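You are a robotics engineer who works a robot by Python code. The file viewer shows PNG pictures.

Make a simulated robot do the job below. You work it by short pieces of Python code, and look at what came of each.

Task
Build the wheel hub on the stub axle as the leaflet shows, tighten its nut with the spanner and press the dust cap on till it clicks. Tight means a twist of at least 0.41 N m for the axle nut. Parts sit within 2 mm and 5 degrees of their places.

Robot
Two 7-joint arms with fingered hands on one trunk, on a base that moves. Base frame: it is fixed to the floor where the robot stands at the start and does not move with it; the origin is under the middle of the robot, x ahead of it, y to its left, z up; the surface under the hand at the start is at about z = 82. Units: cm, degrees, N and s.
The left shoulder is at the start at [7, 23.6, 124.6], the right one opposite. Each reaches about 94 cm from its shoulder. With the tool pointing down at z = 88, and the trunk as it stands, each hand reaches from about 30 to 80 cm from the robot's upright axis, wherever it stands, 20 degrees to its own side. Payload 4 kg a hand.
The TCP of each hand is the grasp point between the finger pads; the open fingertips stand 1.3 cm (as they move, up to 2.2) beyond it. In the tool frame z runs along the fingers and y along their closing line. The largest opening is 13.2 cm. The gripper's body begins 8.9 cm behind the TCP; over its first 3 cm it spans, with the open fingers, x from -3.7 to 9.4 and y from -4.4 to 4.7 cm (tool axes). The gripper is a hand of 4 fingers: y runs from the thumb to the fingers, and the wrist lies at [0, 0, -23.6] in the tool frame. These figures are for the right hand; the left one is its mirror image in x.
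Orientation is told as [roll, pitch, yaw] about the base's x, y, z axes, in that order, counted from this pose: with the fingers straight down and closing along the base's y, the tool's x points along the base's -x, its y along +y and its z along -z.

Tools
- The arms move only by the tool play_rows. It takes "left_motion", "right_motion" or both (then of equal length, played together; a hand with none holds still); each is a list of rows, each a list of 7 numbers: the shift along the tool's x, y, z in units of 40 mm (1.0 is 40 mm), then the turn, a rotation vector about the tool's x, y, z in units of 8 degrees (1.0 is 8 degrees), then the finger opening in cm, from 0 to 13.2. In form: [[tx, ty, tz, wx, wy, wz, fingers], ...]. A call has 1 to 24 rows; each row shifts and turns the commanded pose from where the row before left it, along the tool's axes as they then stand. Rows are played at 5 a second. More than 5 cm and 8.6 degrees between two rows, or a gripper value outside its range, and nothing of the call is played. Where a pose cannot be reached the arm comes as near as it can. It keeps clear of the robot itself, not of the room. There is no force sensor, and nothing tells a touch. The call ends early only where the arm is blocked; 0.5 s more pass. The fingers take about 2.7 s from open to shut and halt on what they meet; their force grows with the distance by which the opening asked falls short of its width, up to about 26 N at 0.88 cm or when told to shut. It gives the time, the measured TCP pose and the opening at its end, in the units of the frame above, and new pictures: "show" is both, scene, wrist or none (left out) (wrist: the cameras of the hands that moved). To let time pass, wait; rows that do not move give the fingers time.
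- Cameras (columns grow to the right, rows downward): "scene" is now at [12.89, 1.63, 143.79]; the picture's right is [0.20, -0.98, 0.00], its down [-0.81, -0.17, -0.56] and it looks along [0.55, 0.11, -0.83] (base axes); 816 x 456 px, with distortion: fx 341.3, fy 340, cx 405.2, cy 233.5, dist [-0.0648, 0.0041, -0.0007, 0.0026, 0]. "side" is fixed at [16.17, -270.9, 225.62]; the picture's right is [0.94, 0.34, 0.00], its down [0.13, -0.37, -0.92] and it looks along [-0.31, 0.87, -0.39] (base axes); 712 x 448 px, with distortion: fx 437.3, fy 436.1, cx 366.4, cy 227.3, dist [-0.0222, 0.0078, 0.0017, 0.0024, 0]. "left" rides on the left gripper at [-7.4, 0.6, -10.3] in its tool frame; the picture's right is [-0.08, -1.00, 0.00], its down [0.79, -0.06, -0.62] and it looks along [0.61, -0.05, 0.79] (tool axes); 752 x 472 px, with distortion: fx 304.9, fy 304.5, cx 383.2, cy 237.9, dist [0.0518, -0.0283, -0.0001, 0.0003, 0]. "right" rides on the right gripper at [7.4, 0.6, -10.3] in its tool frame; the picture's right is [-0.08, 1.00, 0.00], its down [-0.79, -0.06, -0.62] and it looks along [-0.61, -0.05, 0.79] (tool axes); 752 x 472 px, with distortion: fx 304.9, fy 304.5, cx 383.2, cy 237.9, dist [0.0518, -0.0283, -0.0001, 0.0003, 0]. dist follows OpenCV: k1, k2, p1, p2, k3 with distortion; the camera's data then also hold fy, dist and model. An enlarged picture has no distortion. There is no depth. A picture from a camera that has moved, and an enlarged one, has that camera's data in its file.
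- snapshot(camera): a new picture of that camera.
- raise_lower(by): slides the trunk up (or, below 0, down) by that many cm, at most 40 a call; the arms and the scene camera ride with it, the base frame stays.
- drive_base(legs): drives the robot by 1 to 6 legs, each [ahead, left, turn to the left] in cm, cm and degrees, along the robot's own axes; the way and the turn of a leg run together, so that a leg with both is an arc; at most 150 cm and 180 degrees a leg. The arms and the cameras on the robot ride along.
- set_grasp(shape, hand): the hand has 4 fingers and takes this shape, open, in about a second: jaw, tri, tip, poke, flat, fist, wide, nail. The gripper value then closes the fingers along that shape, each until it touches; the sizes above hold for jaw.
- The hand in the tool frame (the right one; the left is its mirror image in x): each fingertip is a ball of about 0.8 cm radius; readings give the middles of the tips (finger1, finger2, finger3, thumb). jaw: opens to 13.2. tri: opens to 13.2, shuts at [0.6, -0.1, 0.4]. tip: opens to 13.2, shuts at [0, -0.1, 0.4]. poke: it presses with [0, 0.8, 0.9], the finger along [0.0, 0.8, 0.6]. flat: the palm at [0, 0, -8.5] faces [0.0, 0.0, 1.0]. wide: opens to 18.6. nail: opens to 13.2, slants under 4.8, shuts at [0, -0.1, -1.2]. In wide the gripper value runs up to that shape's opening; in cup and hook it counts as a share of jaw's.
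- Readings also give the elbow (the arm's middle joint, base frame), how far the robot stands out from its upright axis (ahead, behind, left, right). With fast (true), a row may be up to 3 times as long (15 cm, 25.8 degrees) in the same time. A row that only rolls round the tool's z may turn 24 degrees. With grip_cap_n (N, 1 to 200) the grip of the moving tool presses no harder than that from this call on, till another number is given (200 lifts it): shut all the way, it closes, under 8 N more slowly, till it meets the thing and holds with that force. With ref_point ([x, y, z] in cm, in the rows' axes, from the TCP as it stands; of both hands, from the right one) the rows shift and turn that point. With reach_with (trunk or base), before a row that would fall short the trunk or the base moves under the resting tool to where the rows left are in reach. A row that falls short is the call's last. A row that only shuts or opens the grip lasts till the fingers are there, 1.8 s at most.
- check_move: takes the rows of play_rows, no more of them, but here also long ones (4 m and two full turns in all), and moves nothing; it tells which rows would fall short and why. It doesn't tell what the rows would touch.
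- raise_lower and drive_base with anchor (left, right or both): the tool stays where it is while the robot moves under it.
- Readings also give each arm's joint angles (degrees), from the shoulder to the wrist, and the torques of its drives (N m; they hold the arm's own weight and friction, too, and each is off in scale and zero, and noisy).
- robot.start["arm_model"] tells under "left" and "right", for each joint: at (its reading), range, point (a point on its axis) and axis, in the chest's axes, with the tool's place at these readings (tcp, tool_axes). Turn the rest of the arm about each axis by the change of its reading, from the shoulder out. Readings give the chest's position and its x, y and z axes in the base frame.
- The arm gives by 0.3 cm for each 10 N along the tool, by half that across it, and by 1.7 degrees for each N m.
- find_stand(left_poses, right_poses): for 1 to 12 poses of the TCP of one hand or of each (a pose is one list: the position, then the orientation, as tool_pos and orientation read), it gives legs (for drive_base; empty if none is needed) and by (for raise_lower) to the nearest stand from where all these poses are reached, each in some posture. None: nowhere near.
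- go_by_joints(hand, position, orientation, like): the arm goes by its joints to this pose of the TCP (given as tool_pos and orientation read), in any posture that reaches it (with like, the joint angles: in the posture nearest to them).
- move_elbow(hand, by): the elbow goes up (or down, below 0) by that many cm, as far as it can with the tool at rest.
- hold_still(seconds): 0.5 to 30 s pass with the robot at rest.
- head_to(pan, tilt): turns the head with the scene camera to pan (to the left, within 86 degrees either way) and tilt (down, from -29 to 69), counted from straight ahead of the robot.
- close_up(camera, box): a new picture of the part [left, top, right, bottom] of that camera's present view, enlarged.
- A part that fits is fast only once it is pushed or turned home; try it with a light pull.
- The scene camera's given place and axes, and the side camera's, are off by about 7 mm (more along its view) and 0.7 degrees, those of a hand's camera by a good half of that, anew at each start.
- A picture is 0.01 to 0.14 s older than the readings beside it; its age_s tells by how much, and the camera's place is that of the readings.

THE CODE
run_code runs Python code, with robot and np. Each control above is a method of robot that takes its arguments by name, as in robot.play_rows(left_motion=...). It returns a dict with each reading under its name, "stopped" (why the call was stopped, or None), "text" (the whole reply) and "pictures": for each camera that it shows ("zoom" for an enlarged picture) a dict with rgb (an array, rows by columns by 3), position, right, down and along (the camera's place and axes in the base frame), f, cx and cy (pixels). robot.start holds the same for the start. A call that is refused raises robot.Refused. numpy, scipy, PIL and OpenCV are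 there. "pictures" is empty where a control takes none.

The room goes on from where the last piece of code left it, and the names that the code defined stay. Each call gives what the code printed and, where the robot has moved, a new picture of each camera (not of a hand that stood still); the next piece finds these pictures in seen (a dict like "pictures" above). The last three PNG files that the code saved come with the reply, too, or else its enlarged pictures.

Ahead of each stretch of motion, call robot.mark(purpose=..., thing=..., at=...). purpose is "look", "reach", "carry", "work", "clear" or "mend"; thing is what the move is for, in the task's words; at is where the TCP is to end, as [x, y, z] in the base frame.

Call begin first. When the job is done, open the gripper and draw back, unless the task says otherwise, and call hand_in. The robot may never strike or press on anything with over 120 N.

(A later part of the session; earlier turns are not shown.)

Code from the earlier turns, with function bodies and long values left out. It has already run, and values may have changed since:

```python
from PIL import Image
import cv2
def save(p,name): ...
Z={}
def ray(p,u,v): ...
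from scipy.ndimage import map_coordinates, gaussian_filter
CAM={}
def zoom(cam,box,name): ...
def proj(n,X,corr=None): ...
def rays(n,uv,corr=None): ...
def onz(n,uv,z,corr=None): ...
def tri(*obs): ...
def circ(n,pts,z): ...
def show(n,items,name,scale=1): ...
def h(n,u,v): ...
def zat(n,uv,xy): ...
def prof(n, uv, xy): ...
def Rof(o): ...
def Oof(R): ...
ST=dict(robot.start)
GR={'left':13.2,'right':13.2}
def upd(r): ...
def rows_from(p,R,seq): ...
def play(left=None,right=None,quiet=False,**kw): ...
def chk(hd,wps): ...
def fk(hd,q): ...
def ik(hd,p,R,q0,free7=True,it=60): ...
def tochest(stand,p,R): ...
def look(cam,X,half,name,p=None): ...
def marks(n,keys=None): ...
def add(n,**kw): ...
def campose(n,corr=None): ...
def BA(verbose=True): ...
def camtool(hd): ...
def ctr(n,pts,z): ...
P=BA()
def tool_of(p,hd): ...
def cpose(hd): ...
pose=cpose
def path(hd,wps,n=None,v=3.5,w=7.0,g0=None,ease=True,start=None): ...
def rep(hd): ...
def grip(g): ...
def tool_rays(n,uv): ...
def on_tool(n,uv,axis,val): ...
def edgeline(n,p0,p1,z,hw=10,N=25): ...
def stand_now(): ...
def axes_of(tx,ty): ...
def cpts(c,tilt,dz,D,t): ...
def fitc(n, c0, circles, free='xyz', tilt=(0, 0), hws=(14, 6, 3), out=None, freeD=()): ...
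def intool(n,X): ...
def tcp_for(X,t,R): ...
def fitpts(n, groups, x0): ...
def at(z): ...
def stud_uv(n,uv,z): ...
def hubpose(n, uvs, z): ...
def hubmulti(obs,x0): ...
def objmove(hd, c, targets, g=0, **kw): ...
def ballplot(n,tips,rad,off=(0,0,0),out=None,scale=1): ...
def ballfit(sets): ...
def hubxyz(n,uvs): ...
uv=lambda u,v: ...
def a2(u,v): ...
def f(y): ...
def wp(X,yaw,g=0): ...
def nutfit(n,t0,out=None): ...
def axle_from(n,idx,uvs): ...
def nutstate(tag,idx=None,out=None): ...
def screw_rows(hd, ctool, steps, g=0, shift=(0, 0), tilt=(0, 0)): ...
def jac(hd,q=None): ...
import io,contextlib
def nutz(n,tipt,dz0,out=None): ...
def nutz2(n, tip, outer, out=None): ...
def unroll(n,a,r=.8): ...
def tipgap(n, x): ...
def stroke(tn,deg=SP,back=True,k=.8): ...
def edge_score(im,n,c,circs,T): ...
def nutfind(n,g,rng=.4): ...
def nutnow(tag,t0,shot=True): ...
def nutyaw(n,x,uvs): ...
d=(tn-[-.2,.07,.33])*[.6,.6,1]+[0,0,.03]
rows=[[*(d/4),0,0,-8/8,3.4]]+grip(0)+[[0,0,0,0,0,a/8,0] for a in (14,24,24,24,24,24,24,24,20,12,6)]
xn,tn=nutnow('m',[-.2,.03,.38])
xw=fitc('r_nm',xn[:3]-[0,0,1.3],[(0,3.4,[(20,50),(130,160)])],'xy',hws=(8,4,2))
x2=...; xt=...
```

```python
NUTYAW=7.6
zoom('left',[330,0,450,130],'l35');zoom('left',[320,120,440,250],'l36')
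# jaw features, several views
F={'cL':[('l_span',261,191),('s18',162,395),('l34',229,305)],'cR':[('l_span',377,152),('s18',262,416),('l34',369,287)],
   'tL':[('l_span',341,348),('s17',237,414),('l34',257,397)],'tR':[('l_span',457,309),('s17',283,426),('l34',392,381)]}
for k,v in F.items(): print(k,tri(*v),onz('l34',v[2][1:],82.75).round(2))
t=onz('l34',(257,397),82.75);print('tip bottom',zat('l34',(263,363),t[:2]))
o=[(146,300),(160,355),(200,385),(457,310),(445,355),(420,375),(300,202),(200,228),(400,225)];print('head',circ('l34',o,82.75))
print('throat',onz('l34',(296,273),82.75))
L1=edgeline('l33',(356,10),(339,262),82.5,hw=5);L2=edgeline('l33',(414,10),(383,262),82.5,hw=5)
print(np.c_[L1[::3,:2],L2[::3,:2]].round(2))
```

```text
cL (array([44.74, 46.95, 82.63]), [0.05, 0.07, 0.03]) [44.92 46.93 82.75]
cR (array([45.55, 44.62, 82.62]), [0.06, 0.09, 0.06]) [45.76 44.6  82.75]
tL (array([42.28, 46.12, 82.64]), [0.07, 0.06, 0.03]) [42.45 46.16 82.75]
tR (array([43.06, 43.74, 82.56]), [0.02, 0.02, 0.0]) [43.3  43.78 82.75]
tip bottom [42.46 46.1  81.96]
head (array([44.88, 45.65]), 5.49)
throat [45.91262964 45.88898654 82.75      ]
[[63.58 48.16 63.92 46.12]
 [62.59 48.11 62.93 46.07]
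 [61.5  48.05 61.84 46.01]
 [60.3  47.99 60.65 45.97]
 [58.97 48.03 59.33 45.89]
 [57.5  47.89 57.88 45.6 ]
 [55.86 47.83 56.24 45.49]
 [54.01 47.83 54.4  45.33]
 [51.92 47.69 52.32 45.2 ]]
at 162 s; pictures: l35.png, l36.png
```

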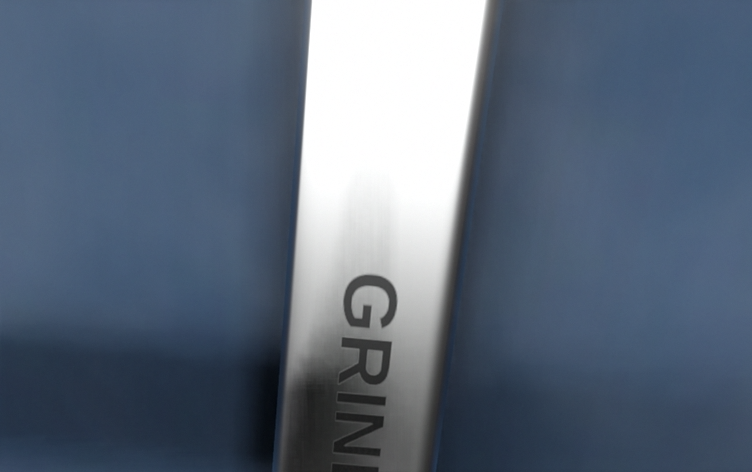

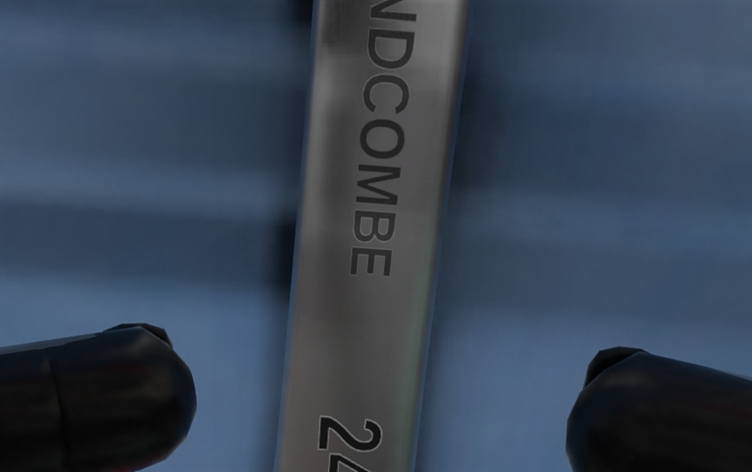

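```python
print('nails',on_tool('l36',[(150,324),(610,348)],0,-.62))
CAP=P['cap']
robot.mark(purpose='clear',thing='axle nut',at=[50,15,101])
upd(robot.set_grasp(shape='jaw',hand='right'));GR['right']=13.2
O=[0,0,3.9];Rt=Rof(O);tg=tcp_for([56.15,46.62,82.45],[-.165,-.26,0],Rt)
robot.mark(purpose='reach',thing='spanner (left hand), dust cap (right hand)',at=[tg[0],tg[1],82.0])
L=path('left',[(tg,O,3.6)],n=14)
Rr=path('right',[([50,14.5,101],[0,0,50],12),([61,-4,100],[0,0,50],9),([CAP[0],CAP[1],91],[0,0,50],7.2)],n=14)
print(robot.check_move(left_motion=L,right_motion=Rr)['text'][:100])
play(L,Rr)
zoom('left',[300,140,470,280],'l37');zoom('right',[300,90,480,250],'r30')
```

```text
nails [[-0.62  2.48 -0.04]
 [-0.62 -2.79  0.07]]
every row is in reach
left fingertips at the last pose, as now bent (base frame): [[57.4, 57.0, 83.6
t 167.1 chest [9.52, 7.48, 124.21] rows 14
left cam-pose [56.01 46.86 82.49] [ 0.17 -0.11  3.88] | read [55.86, 46.68, 82.42] [0.1, -0.3, 3.6] gap 3.65 
  tips [[-2.29, 10.19, -1.1], [0.0, 2.58, -1.12], [2.28, 10.1, -1.1], [0.04, -2.83, -1.23]] 
  q [100.5, 26.7, -127.9, 86.8, -57.1, 10.7, -136.9] tq [21.23, -0.68, 8.14, -2.3, 0.08, -0.09, -0.05]
right cam-pose [ 69.11 -16.65  91.22] [-0.2  -0.06 50.12] | read [69.0, -16.73, 91.2] [-0.1, 0.1, 50.3] gap 7.11 
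  tips [[2.28, 4.39, 0.51], [0.11, 4.45, 0.5], [-2.27, 4.38, 0.47], [0.0, -4.47, 0.3]] 
  q [120.9, 66.2, -133.7, 104.1, -72.5, 7.6, 5.2] tq [11.69, -8.75, 8.6, -2.5, 0.1, 0.05, -0.15]
at 167 s; pictures: scene, right, left, side, l37.png, r30.png
```

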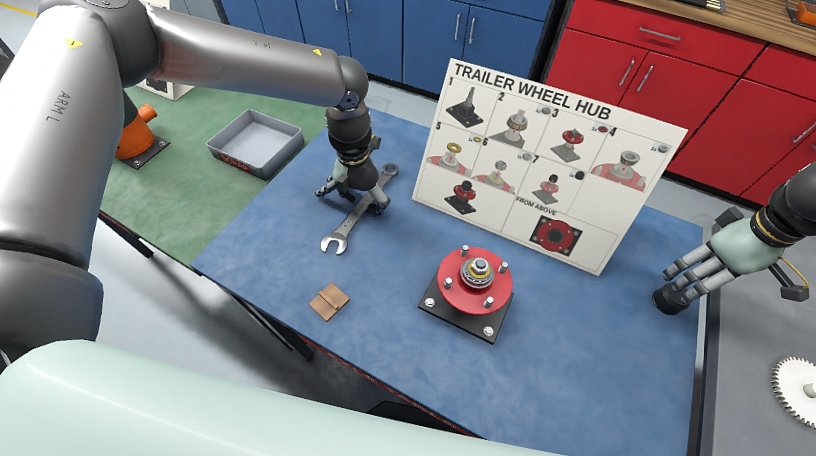

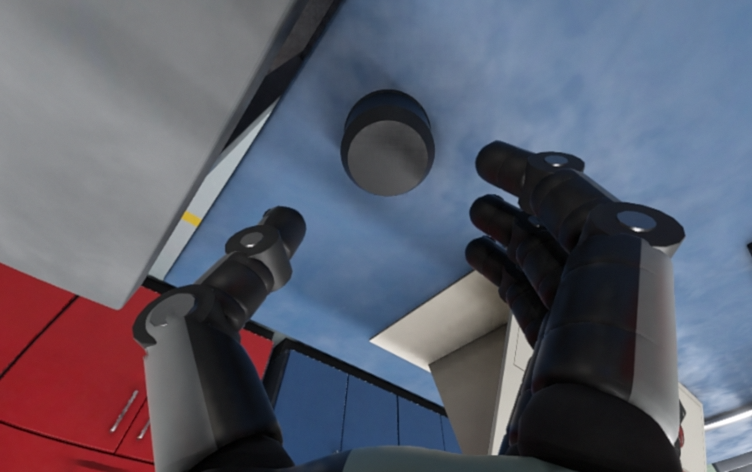

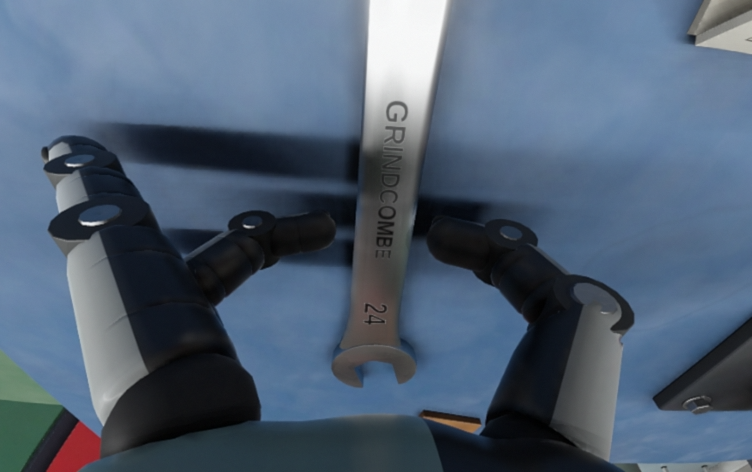

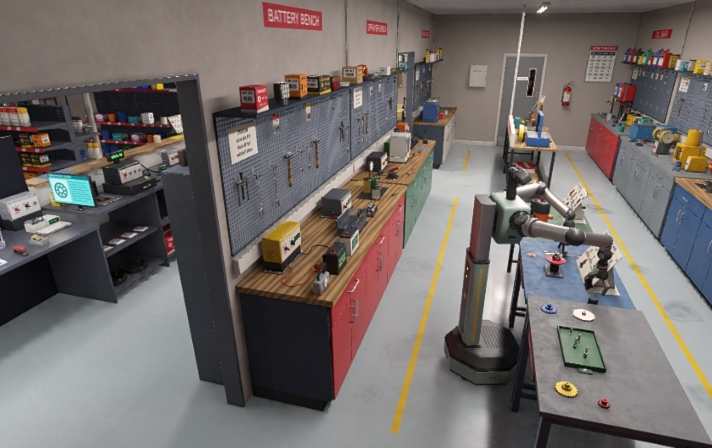

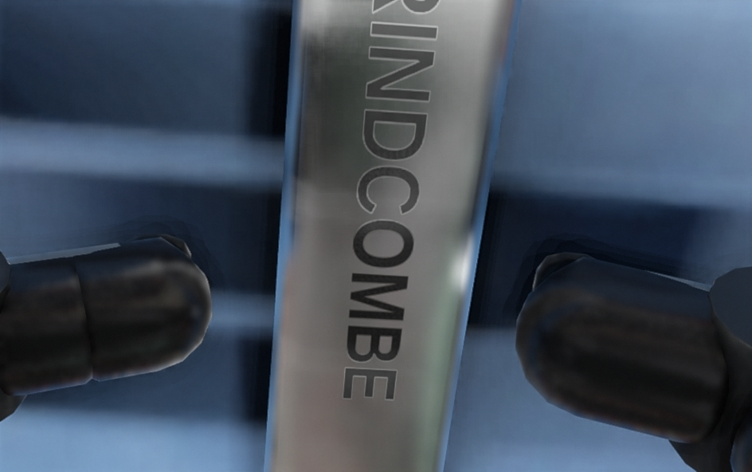

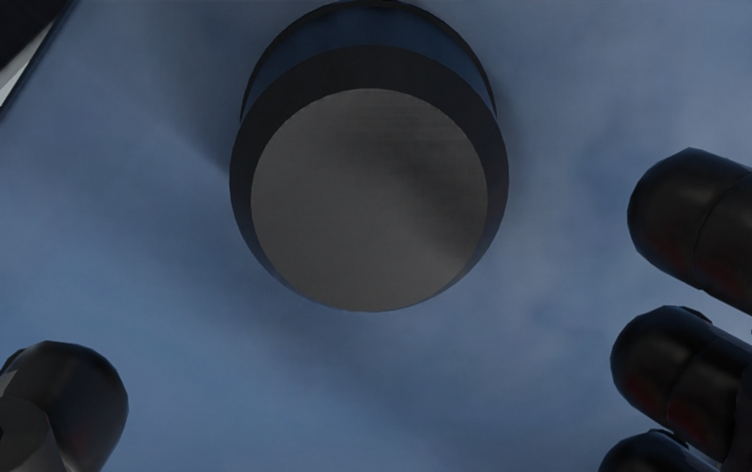

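```python
for c in ['scene','left','right']:
    r=robot.snapshot(camera=c);p=list(r['pictures'].values())[0];Image.fromarray(p['rgb'].astype(np.uint8)).save(c+'_now.png')
print(ST['text'])
```

```text
time_s: 167.1
left_tool_pos: [55.86, 46.68, 82.42]
left_orientation: [0.1, -0.3, 3.6]
left_finger_gap: 3.65
left_shape: nail
left_fingertips: [[-2.29, 10.19, -1.1], [0.0, 2.58, -1.12], [2.28, 10.1, -1.1], [0.04, -2.83, -1.23]]
left_joint angles: [100.5, 26.7, -127.9, 86.8, -57.1, 10.7, -136.9]
left_joint torques: [21.23, -0.68, 8.14, -2.3, 0.08, -0.09, -0.05]
left_elbow: [32.45, 55.92, 128.17]
right_tool_pos: [69.0, -16.73, 91.2]
right_orientation: [-0.1, 0.1, 50.3]
right_finger_gap: 7.11
right_shape: jaw
right_fingertips: [[2.28, 4.39, 0.51], [0.11, 4.45, 0.5], [-2.27, 4.38, 0.47], [0.0, -4.47, 0.3]]
right_joint angles: [120.9, 66.2, -133.7, 104.1, -72.5, 7.6, 5.2]
right_joint torques: [11.69, -8.75, 8.6, -2.5, 0.1, 0.05, -0.15]
right_elbow: [48.94, -35.73, 130.82]
left joints allow a turn about the tool's z of: [40.0, -320.0]
right joints allow a turn about the tool's z of: [170.0, -180.0]
trunk travel left (down, up): [-72.5, 21.5]
robot x, y, heading: [8.82, 7.06, 20.9]
stands out: [67.7, 28.8, 45.3, 62.5]
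chest position: [9.52, 7.48, 124.21]
chest axes: [[0.9343, 0.3564, -0.0038], [-0.3564, 0.9343, 0.0009], [0.0038, 0.0005, 1.0]]
head pan, tilt: [11.5, 55.8]
at 167 s; pictures: scene_now.png, left_now.png, right_now.png
```

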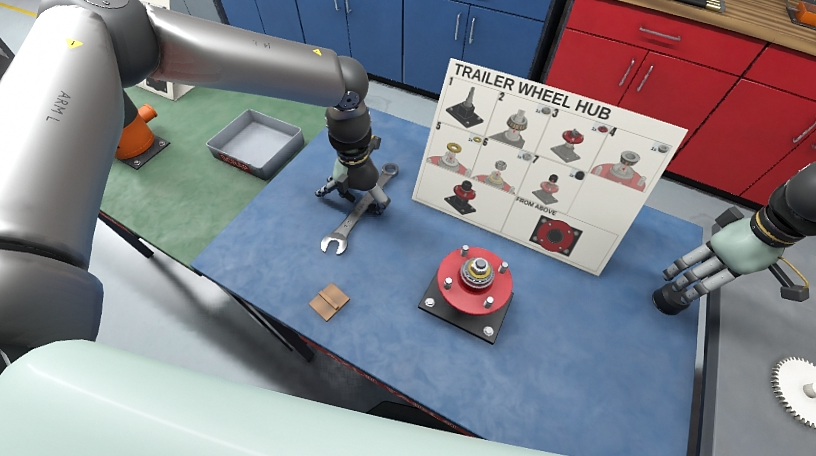

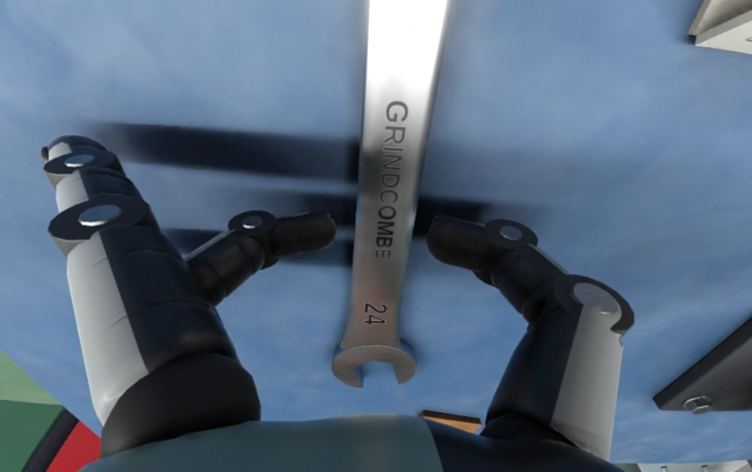

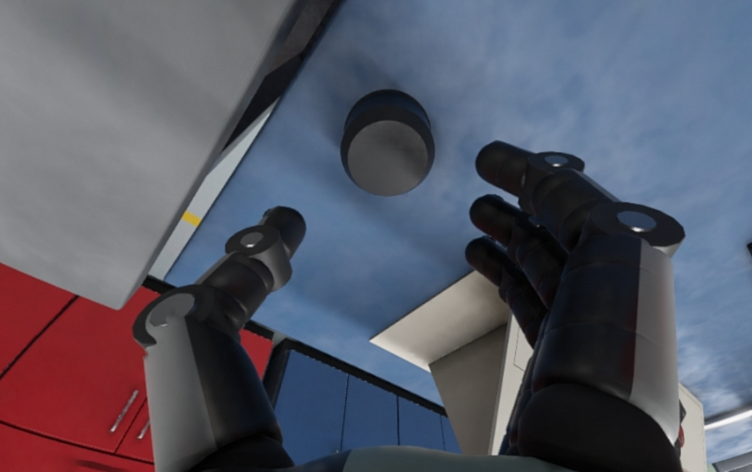

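```python
p,R=pose('left');print(p,Oof(R))
tgt=p+np.array([0.01,-0.14,-0.55])
robot.mark(purpose='reach',thing='spanner',at=[float(v) for v in tgt])
rows=rows_from(p,R,[(p+np.array([0.01,-0.14,-0.3]),R,3.6),(tgt,R,3.6)])+grip(0)
play(left=rows,grip_cap_n=7)
zoom('left',[250,150,520,400],'l38')
look('scene',[55,46.5,82.5],9,'s38')
```

```text
[56.0125872  46.86297203 82.49455068] [ 0.17089374 -0.10694937  3.87651197]
t 169.5 chest [9.49, 7.36, 124.33] rows 3
left cam-pose [56.06 46.78 82.13] [ 0.64 -0.34  3.97] | read [56.04, 46.75, 81.93] [0.8, -0.4, 4.0] gap 2.03 
  tips [[-2.26, 9.35, -0.35], [-0.1, 1.67, -1.14], [2.32, 9.39, -0.56], [-0.03, -2.11, -1.32]] 
  q [99.9, 26.1, -128.0, 86.3, -57.0, 10.1, -136.6] tq [18.28, -2.25, 7.17, -0.57, 0.58, 0.56, -0.03]
at 169 s; pictures: scene, left, side, l38.png, s38.png
```

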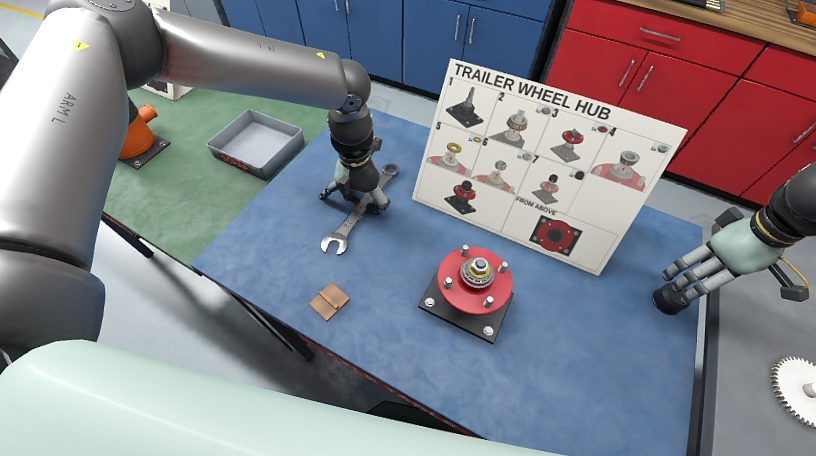

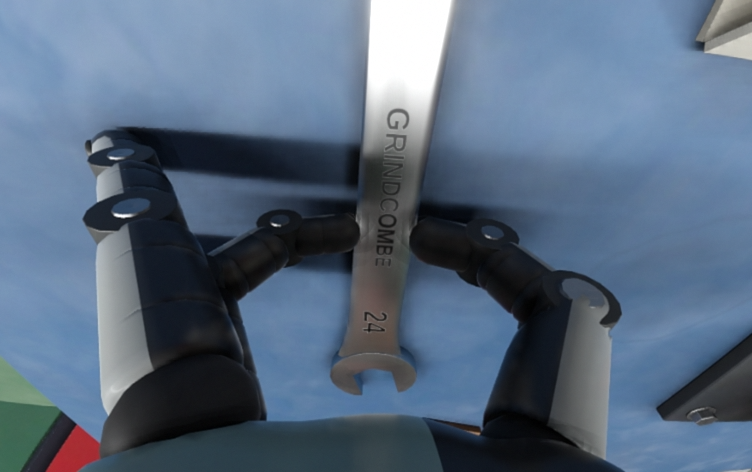

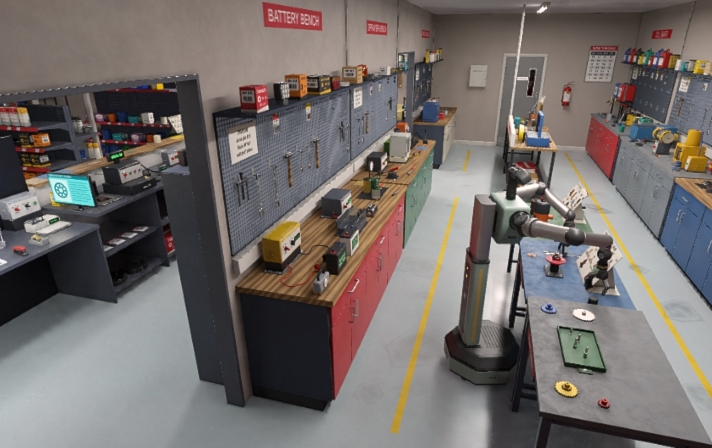

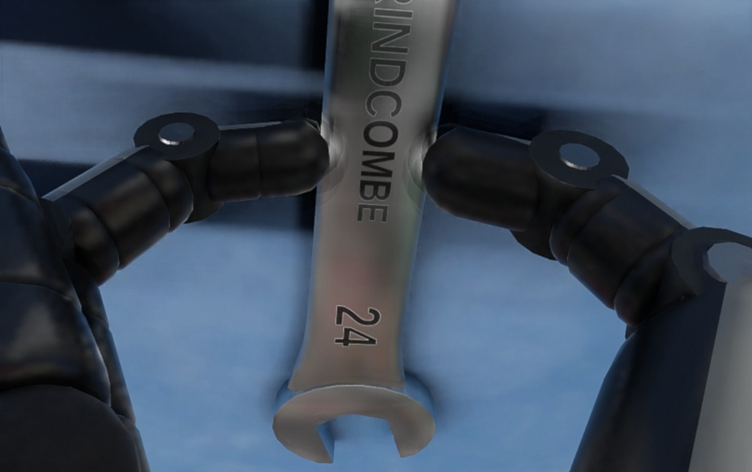

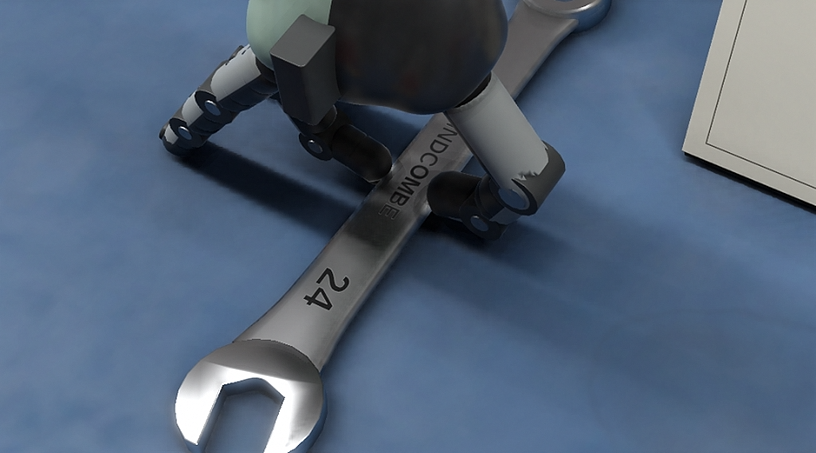

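```python
Jv,Jw=jac('left')
t0=np.array([21.23, -0.68, 8.14, -2.3, 0.08, -0.09, -0.05]);t1=np.array(ST['left_joint torques'])
J=np.vstack([Jv,Jw]);print(np.linalg.lstsq(J.T,-(t1-t0),rcond=None)[0].round(2))
zoom('left',[320,190,450,272],'l39')
look('scene',[56,46.7,82.5],3,'s39')
look('side',[56,48,83],10,'d39')
```

```text
[ 0.58  3.12  4.88 -0.35 -0.12  0.15]
at 169 s; pictures: l39.png, s39.png, d39.png
```

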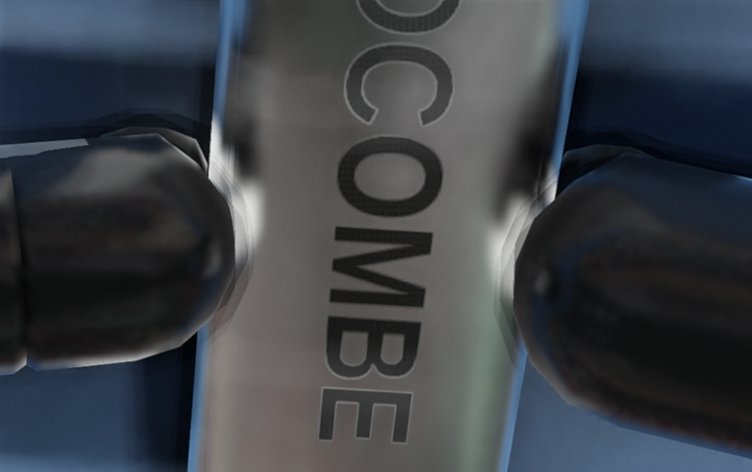

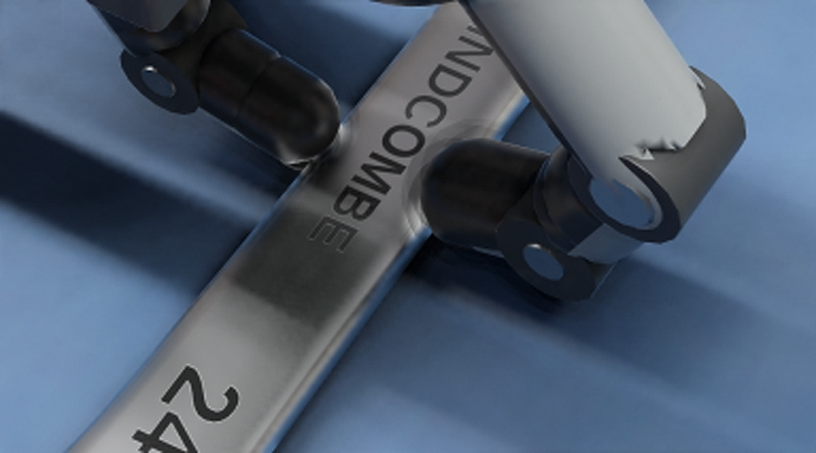

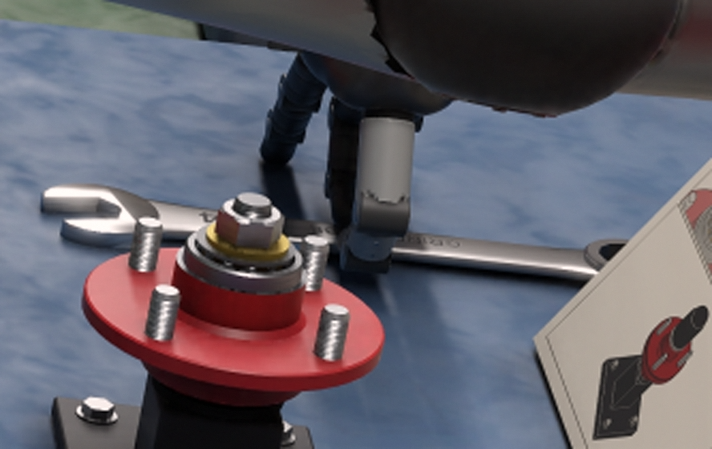

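```python
p,R=pose('left')
robot.mark(purpose='carry',thing='spanner',at=[float(p[0]),float(p[1]),float(p[2]+1.8)])
rows=[[0,0,0,0,0,0,0.0]]+rows_from(p,R,[(p+[0,0,.4],R,0),(p+[0,0,1.1],R,0),(p+[0,0,1.8],R,0)])
play(left=rows,grip_cap_n=12)
zoom('left',[250,150,520,430],'l40')
look('scene',[55,46.5,83.5],9,'s40')
look('side',[56,47,84],9,'d40')
```

```text
t 170.8 chest [9.48, 7.64, 124.22] rows 4
left cam-pose [55.87 46.7  83.57] [ 0.   -0.12  3.99] | read [55.59, 46.64, 83.61] [0.1, -0.3, 3.9] gap 0.99 
  tips [[-2.28, 9.8, -0.83], [0.02, 0.98, -1.29], [2.33, 9.62, -0.73], [0.01, -1.58, -1.21]] 
  q [101.8, 27.3, -127.4, 88.0, -58.1, 11.1, -136.5] tq [20.87, -1.5, 8.23, -2.04, -0.04, -0.02, -0.1]
at 171 s; pictures: scene, left, side, l40.png, s40.png, d40.png
```

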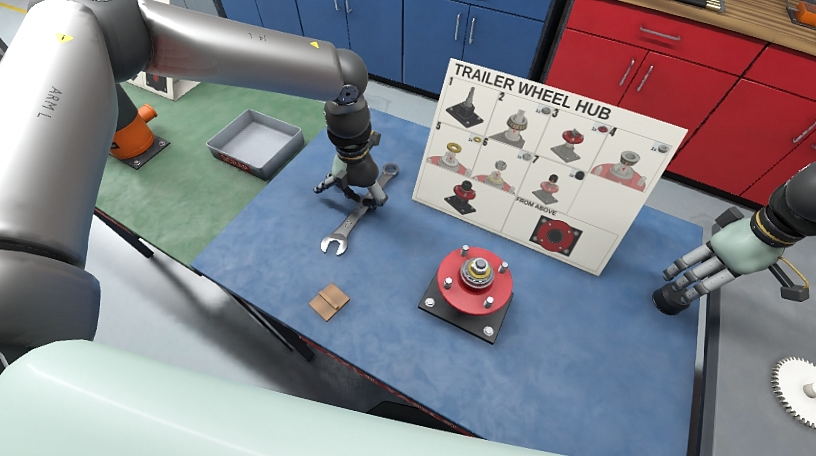

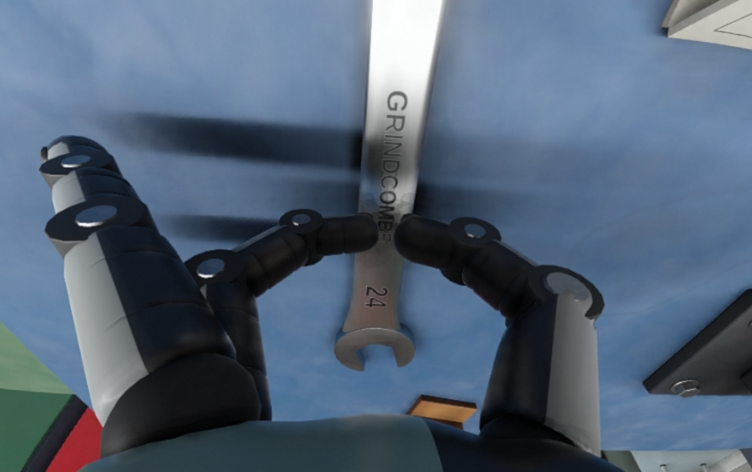

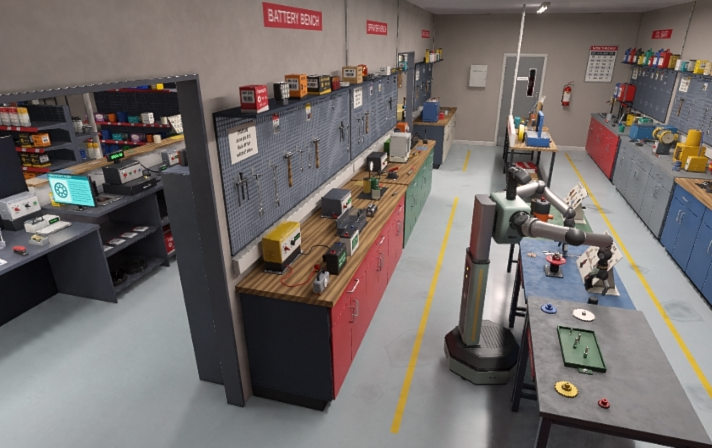

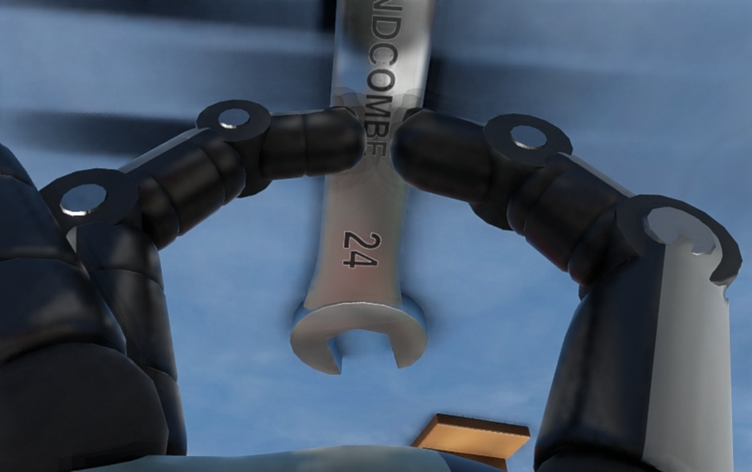

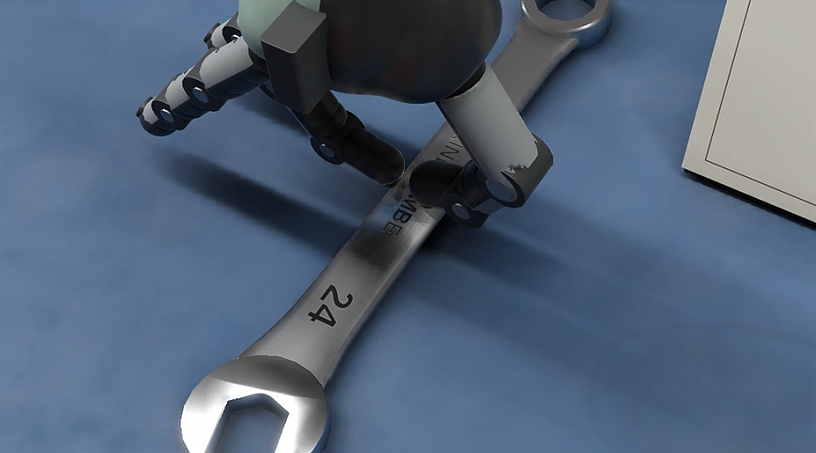

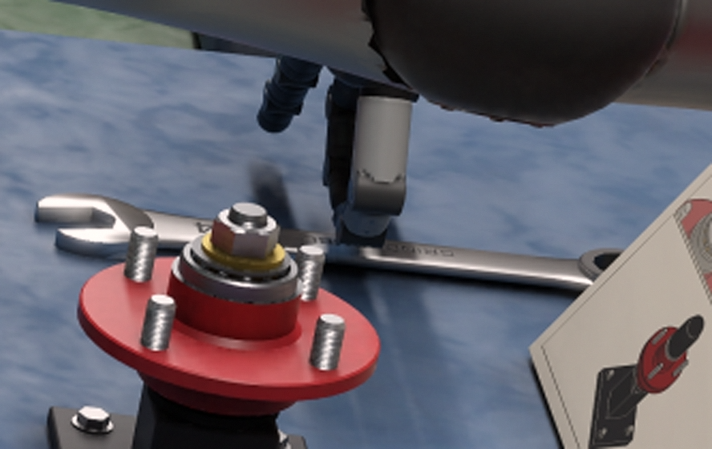

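```python
p,R=pose('left')
robot.mark(purpose='mend',thing='spanner',at=[56.05,46.72,85.5])
play(left=path('left',[((56.05,46.72,85.5),(0,0,4.0),1.6)],start=(p,R),g0=1.0,n=2),quiet=True,grip_cap_n=200)
upd(robot.set_grasp(shape='jaw',hand='left'));GR['left']=13.2
rep('left')
zoom('left',[200,60,560,400],'l41')
```

```text
left cam-pose [56.24 46.63 85.69] [ 0.12 -0.24  3.95] | read [55.99, 46.61, 85.79] [0.1, -0.3, 3.8] gap 13.05 
  tips [[-2.27, 7.46, 0.51], [0.06, 6.82, 0.69], [2.23, 7.45, 0.48], [0.02, -7.16, 0.52]] 
  q [104.4, 27.0, -127.7, 88.9, -58.9, 12.9, -135.7] tq [20.94, -0.97, 8.22, -1.61, 0.07, -0.04, -0.05]
at 173 s; pictures: scene, left, side, l41.png
```

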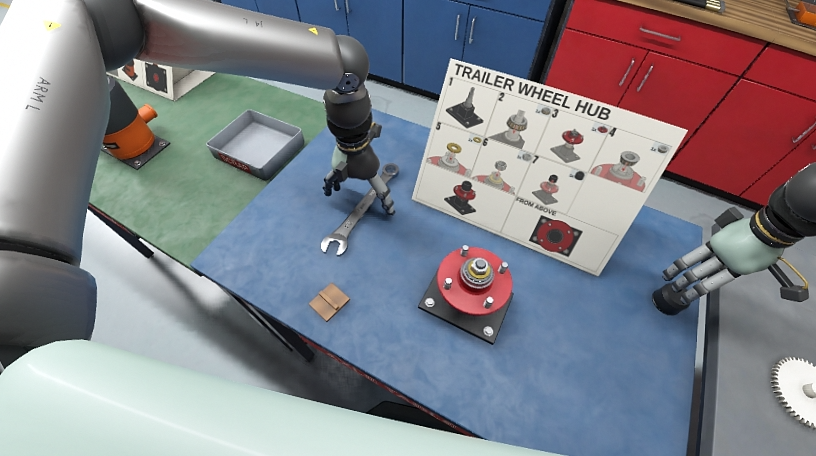

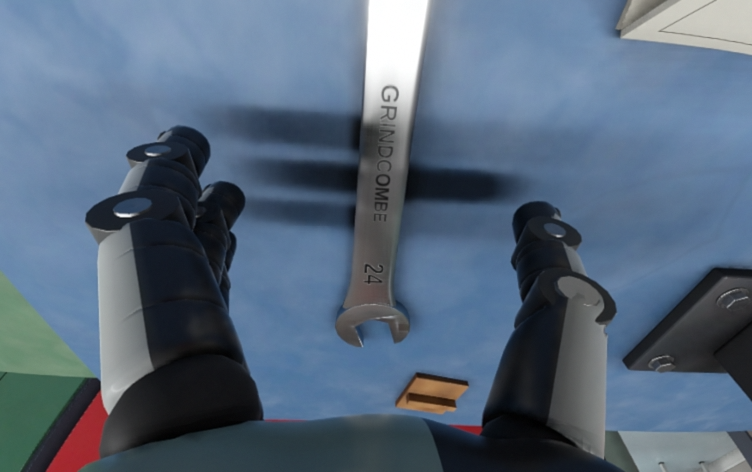

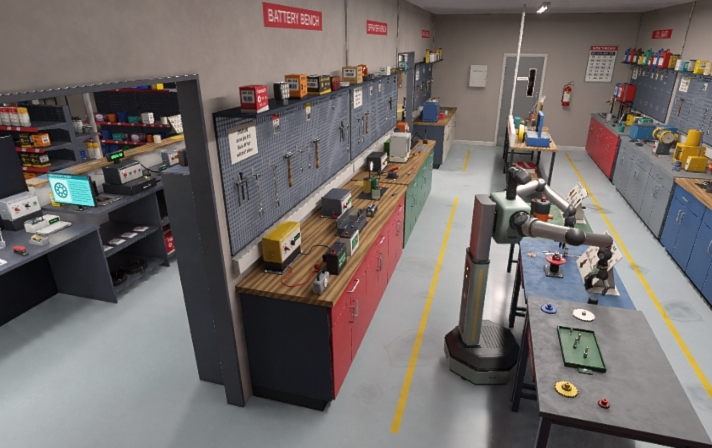

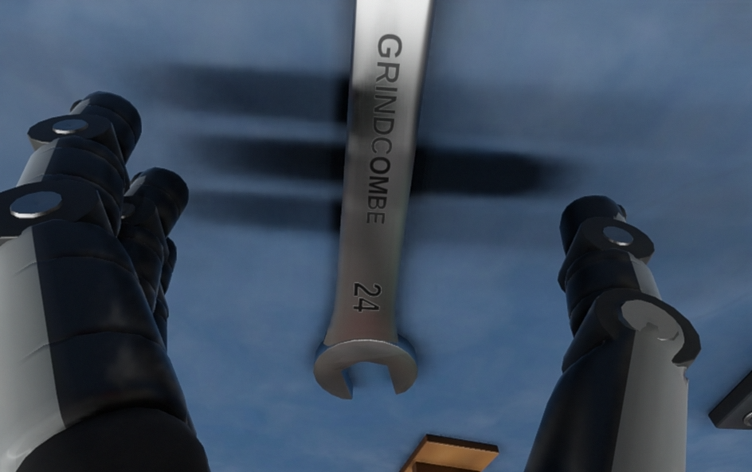

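```python
a=edgeline('l41',(355,10),(337,290),82.6,hw=6);b=edgeline('l41',(433,10),(395,290),82.6,hw=6)
print(a[::4].round(2));print(b[::4].round(2))
ma=np.polyfit(a[:,0],a[:,1],1);mb=np.polyfit(b[:,0],b[:,1],1)
for x in (53.8,56.1,58.4): print(x,np.polyval(ma,x),np.polyval(mb,x),(np.polyval(ma,x)+np.polyval(mb,x))/2,np.polyval(ma,x)-np.polyval(mb,x))
print(np.degrees(np.arctan([ma[0],mb[0]])))
look('scene',[56.5,46.5,82.5],11,'s41')
show('s41',[(44.88,45.65,82.78,5.5),(44.74,46.95,82.78),(45.55,44.62,82.78),(68.45,47.39,82.9,4)],'a.png')
```

```text
[[61.53 47.86 82.6 ]
 [60.27 47.79 82.6 ]
 [58.84 47.83 82.6 ]
 [57.21 47.74 82.6 ]
 [55.32 47.65 82.6 ]
 [53.11 47.58 82.6 ]
 [50.49 47.51 82.6 ]]
[[61.84 45.85 82.6 ]
 [60.59 45.78 82.6 ]
 [59.18 45.7  82.6 ]
 [57.55 45.36 82.6 ]
 [55.67 45.23 82.6 ]
 [53.47 45.1  82.6 ]
 [50.86 44.7  82.6 ]]
53.8 47.6148987843276 45.07053655825259 46.342717671290096 2.544362226075009
56.1 47.689550875734895 45.30752233297945 46.49853660435717 2.3820285427554424
58.4 47.76420296714219 45.544508107706314 46.65435553742425 2.219694859435876
[1.85902118 5.8828419 ]
at 173 s; pictures: s41.png, a.png
```

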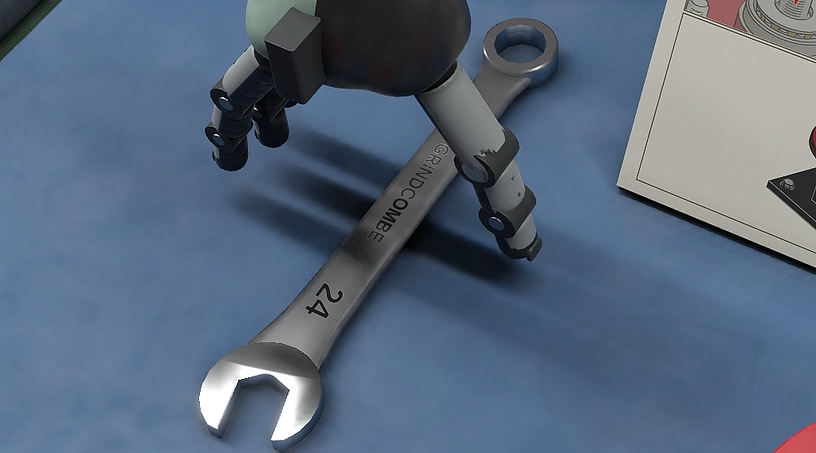

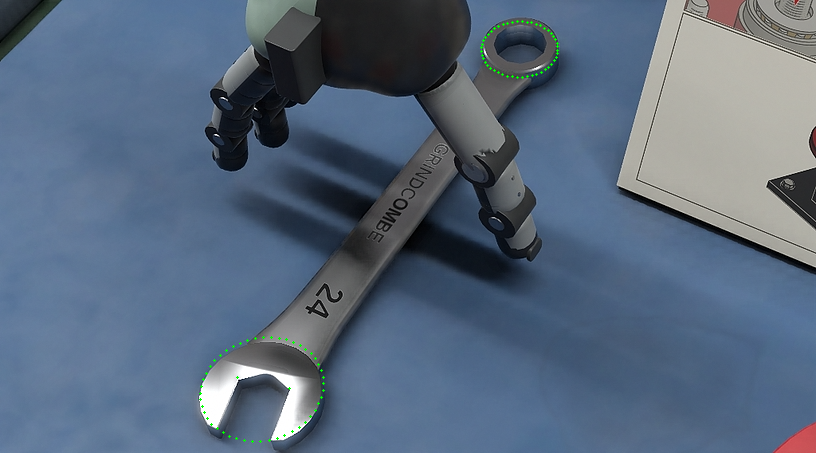

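```python
robot.mark(purpose='reach',thing='spanner',at=[55.95,46.74,83.3])
rows=path('left',[((55.97,46.73,84.7),(0,0,2.4),5.0),((55.95,46.74,84.1),(0,0,2.2),3.9),((55.95,46.74,83.35),(0,0,2.2),3.8)],v=0.5)
play(left=rows)
zoom('left',[260,110,510,270],'l42')
look('scene',[56,46.5,82.5],4.5,'s42')
```

```text
t 175.9 chest [9.49, 7.4, 124.47] rows 14
left cam-pose [55.82 46.89 83.46] [0.27 0.05 2.25] | read [55.72, 46.71, 83.45] [0.3, -0.2, 2.3] gap 3.68 
  tips [[-2.33, 2.66, 0.47], [-0.05, 2.64, 0.44], [2.23, 2.64, 0.5], [0.01, -2.73, 0.25]] 
  q [102.1, 26.6, -128.7, 87.9, -57.1, 11.5, -137.6] tq [20.03, -0.82, 7.72, -1.53, 0.16, 0.12, 0.03]
at 176 s; pictures: scene, left, side, l42.png, s42.png
```

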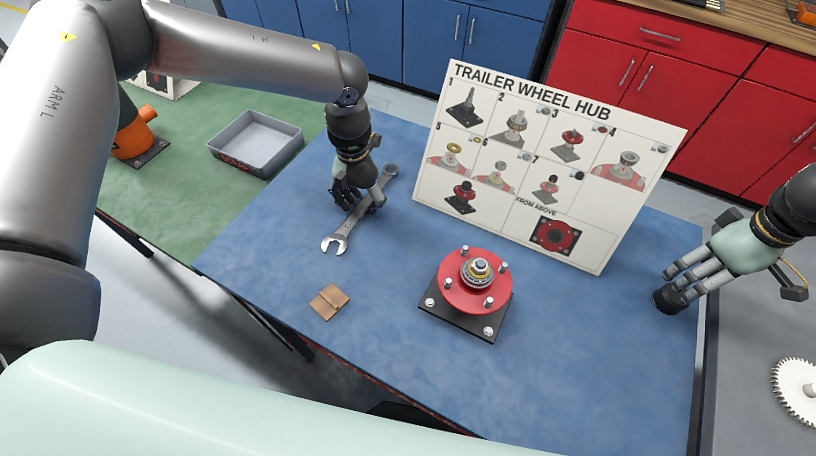

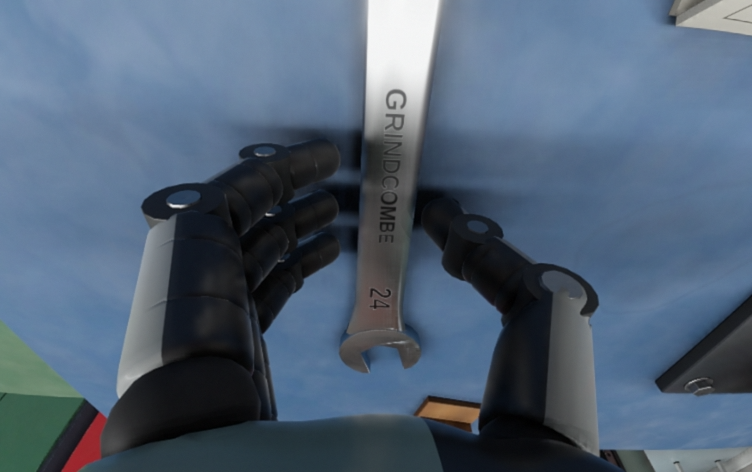

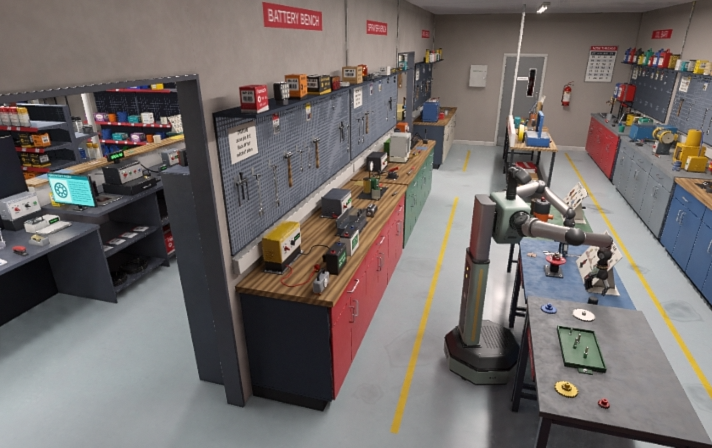

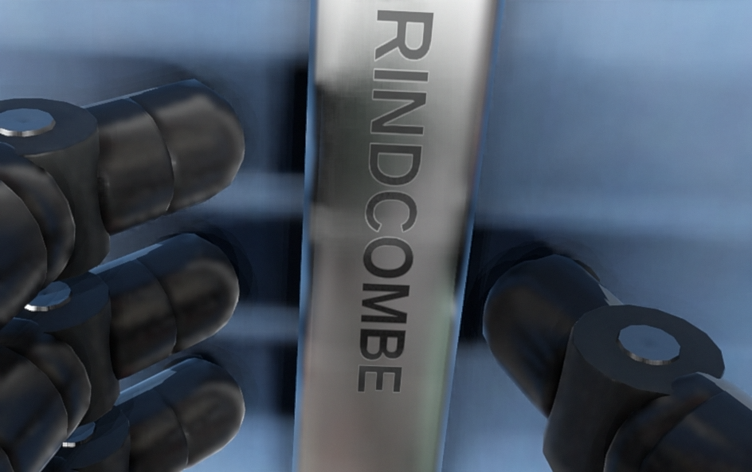

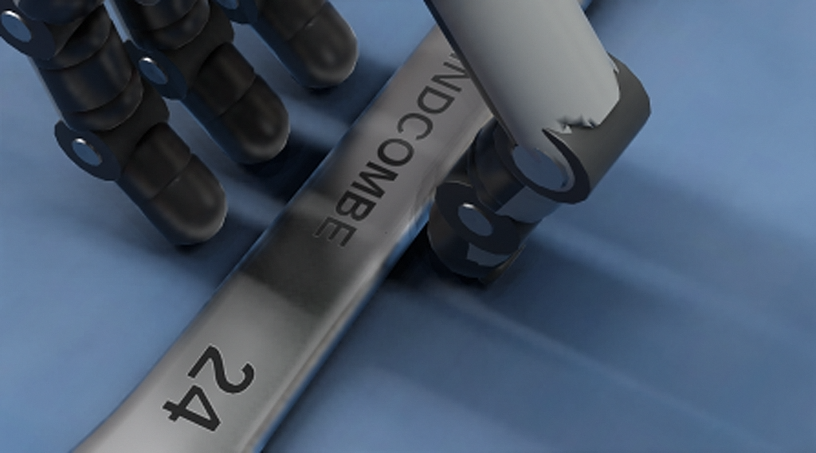

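```python
p,R=pose('left')
tgt=np.array([p[0]+.1,p[1]-.3,p[2]-.42]);R2=Rof((0.8,0,2.2))
robot.mark(purpose='reach',thing='spanner',at=[float(v) for v in tgt])
rows=rows_from(p,R,[(np.array([tgt[0],tgt[1],p[2]-.05]),R2,3.8),(tgt,R2,3.8)])+grip(0)
play(left=rows,grip_cap_n=200)
Jv,Jw=jac('left');print('Fz est',np.linalg.lstsq(Jv.T,-(np.array(ST['left_joint torques'])-np.array([20.6,-.9,8.1,-1.8,.05,-.05,-.05])),rcond=None)[0].round(1))
zoom('left',[260,110,510,270],'l43')
look('scene',[56,46.5,82.5],4.5,'s43')
```

```text
t 177.1 chest [9.45, 7.37, 124.37] rows 3
left cam-pose [55.87 46.4  83.31] [ 0.02 -0.01  1.78] | read [55.82, 46.25, 83.43] [0.2, 0.0, 1.7] gap 3.25 
  tips [[-2.32, 2.31, 0.55], [-0.01, 2.29, 0.5], [2.3, 2.31, 0.47], [0.04, -2.48, 0.3]] 
  q [101.9, 26.1, -128.5, 87.5, -57.0, 11.8, -137.9] tq [16.6, -0.08, 6.03, -2.34, 0.35, -0.6, -0.06]
Fz est [-2.5 -1.9 10. ]
at 177 s; pictures: scene, left, side, l43.png, s43.png
```

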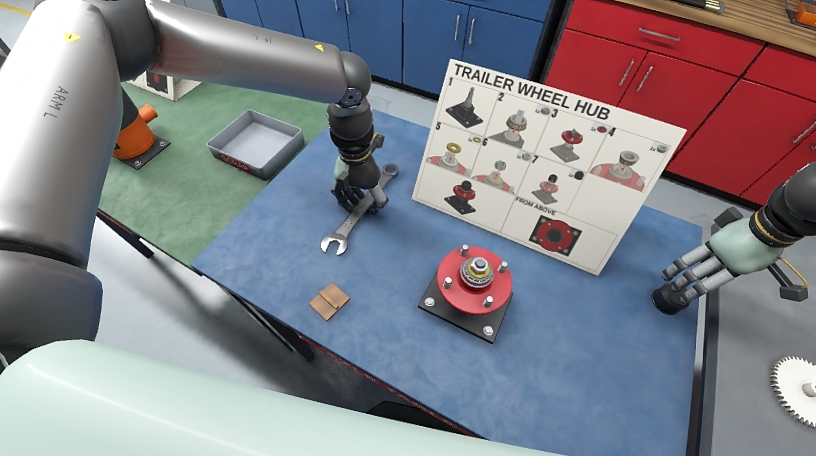

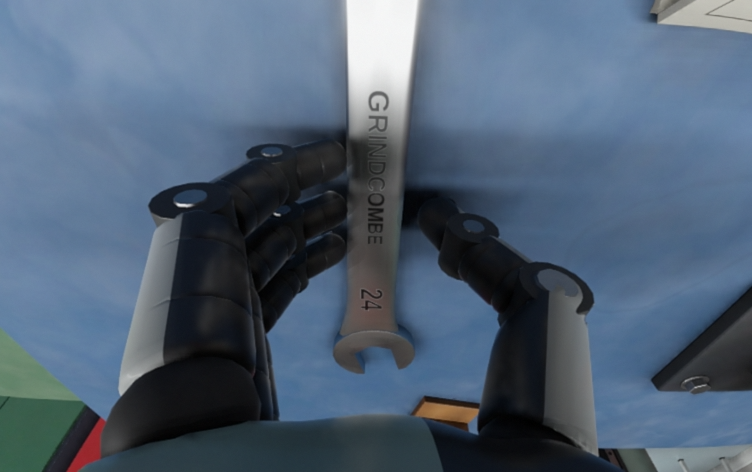

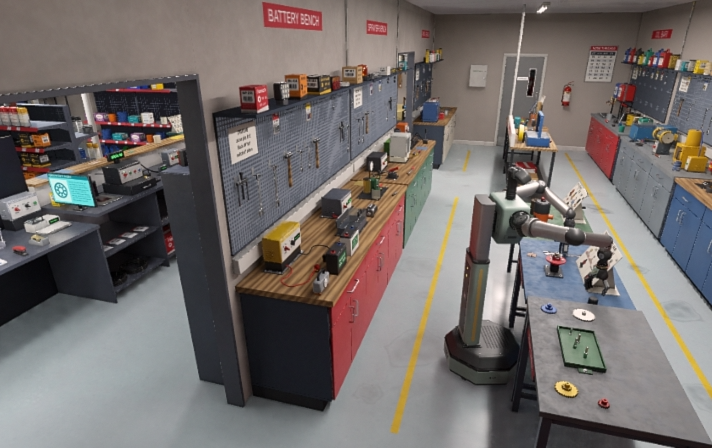

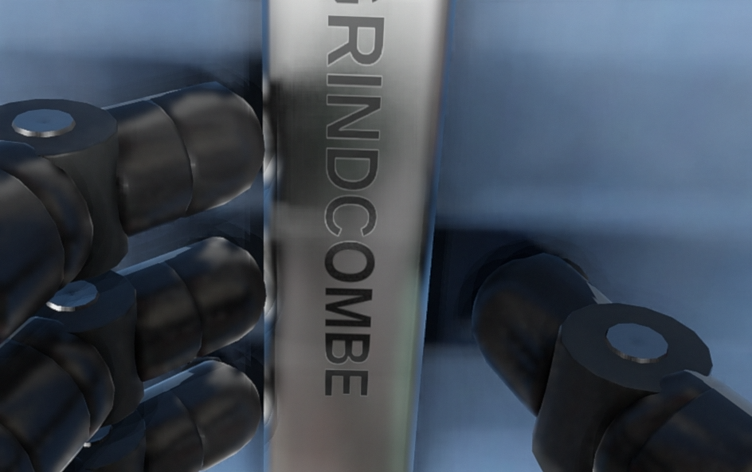

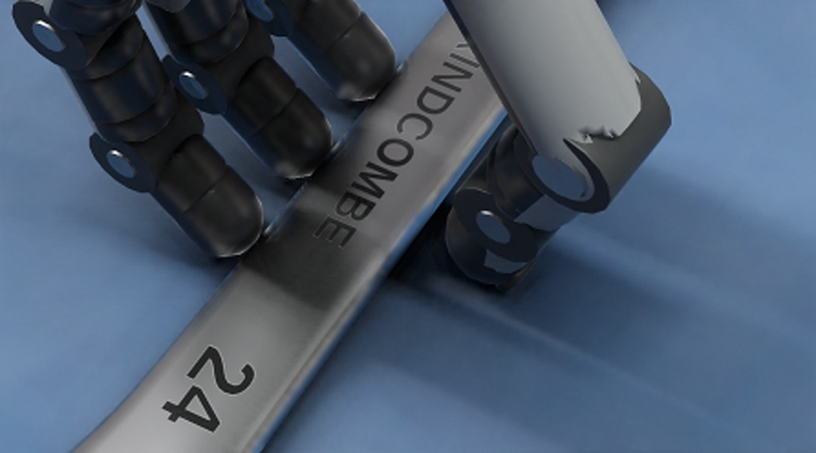

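```python
p,R=pose('left');print(p.round(2))
robot.mark(purpose='reach',thing='spanner',at=[float(p[0]),float(p[1]+.2),float(p[2])])
rows=[[0,0.05,-0.04,0,0,0,0.0]]+grip(0)+grip(0)
play(left=rows)
Jv,Jw=jac('left');print('Fz est',np.linalg.lstsq(Jv.T,-(np.array(ST['left_joint torques'])-np.array([20.6,-.9,8.1,-1.8,.05,-.05,-.05])),rcond=None)[0].round(1))
zoom('left',[260,110,510,270],'l44')
look('scene',[56,46.5,82.5],4.5,'s44')
```

```text
[55.87 46.4  83.31]
t 178.2 chest [9.5, 7.36, 124.37] rows 3
left cam-pose [56.03 46.39 83.32] [-0.14 -0.02  1.8 ] | read [55.84, 46.28, 83.43] [-0.1, -0.2, 1.7] gap 2.58 
  tips [[-2.26, 2.39, 0.48], [-0.01, 2.29, 0.5], [2.36, 2.1, 0.5], [0.03, -2.04, 0.49]] 
  q [101.9, 26.2, -128.5, 87.4, -56.8, 12.0, -138.1] tq [17.86, 1.18, 4.92, -2.65, -0.61, -0.93, -0.04]
Fz est [-0.2 -4.6  6.8]
at 178 s; pictures: scene, left, side, l44.png, s44.png
```

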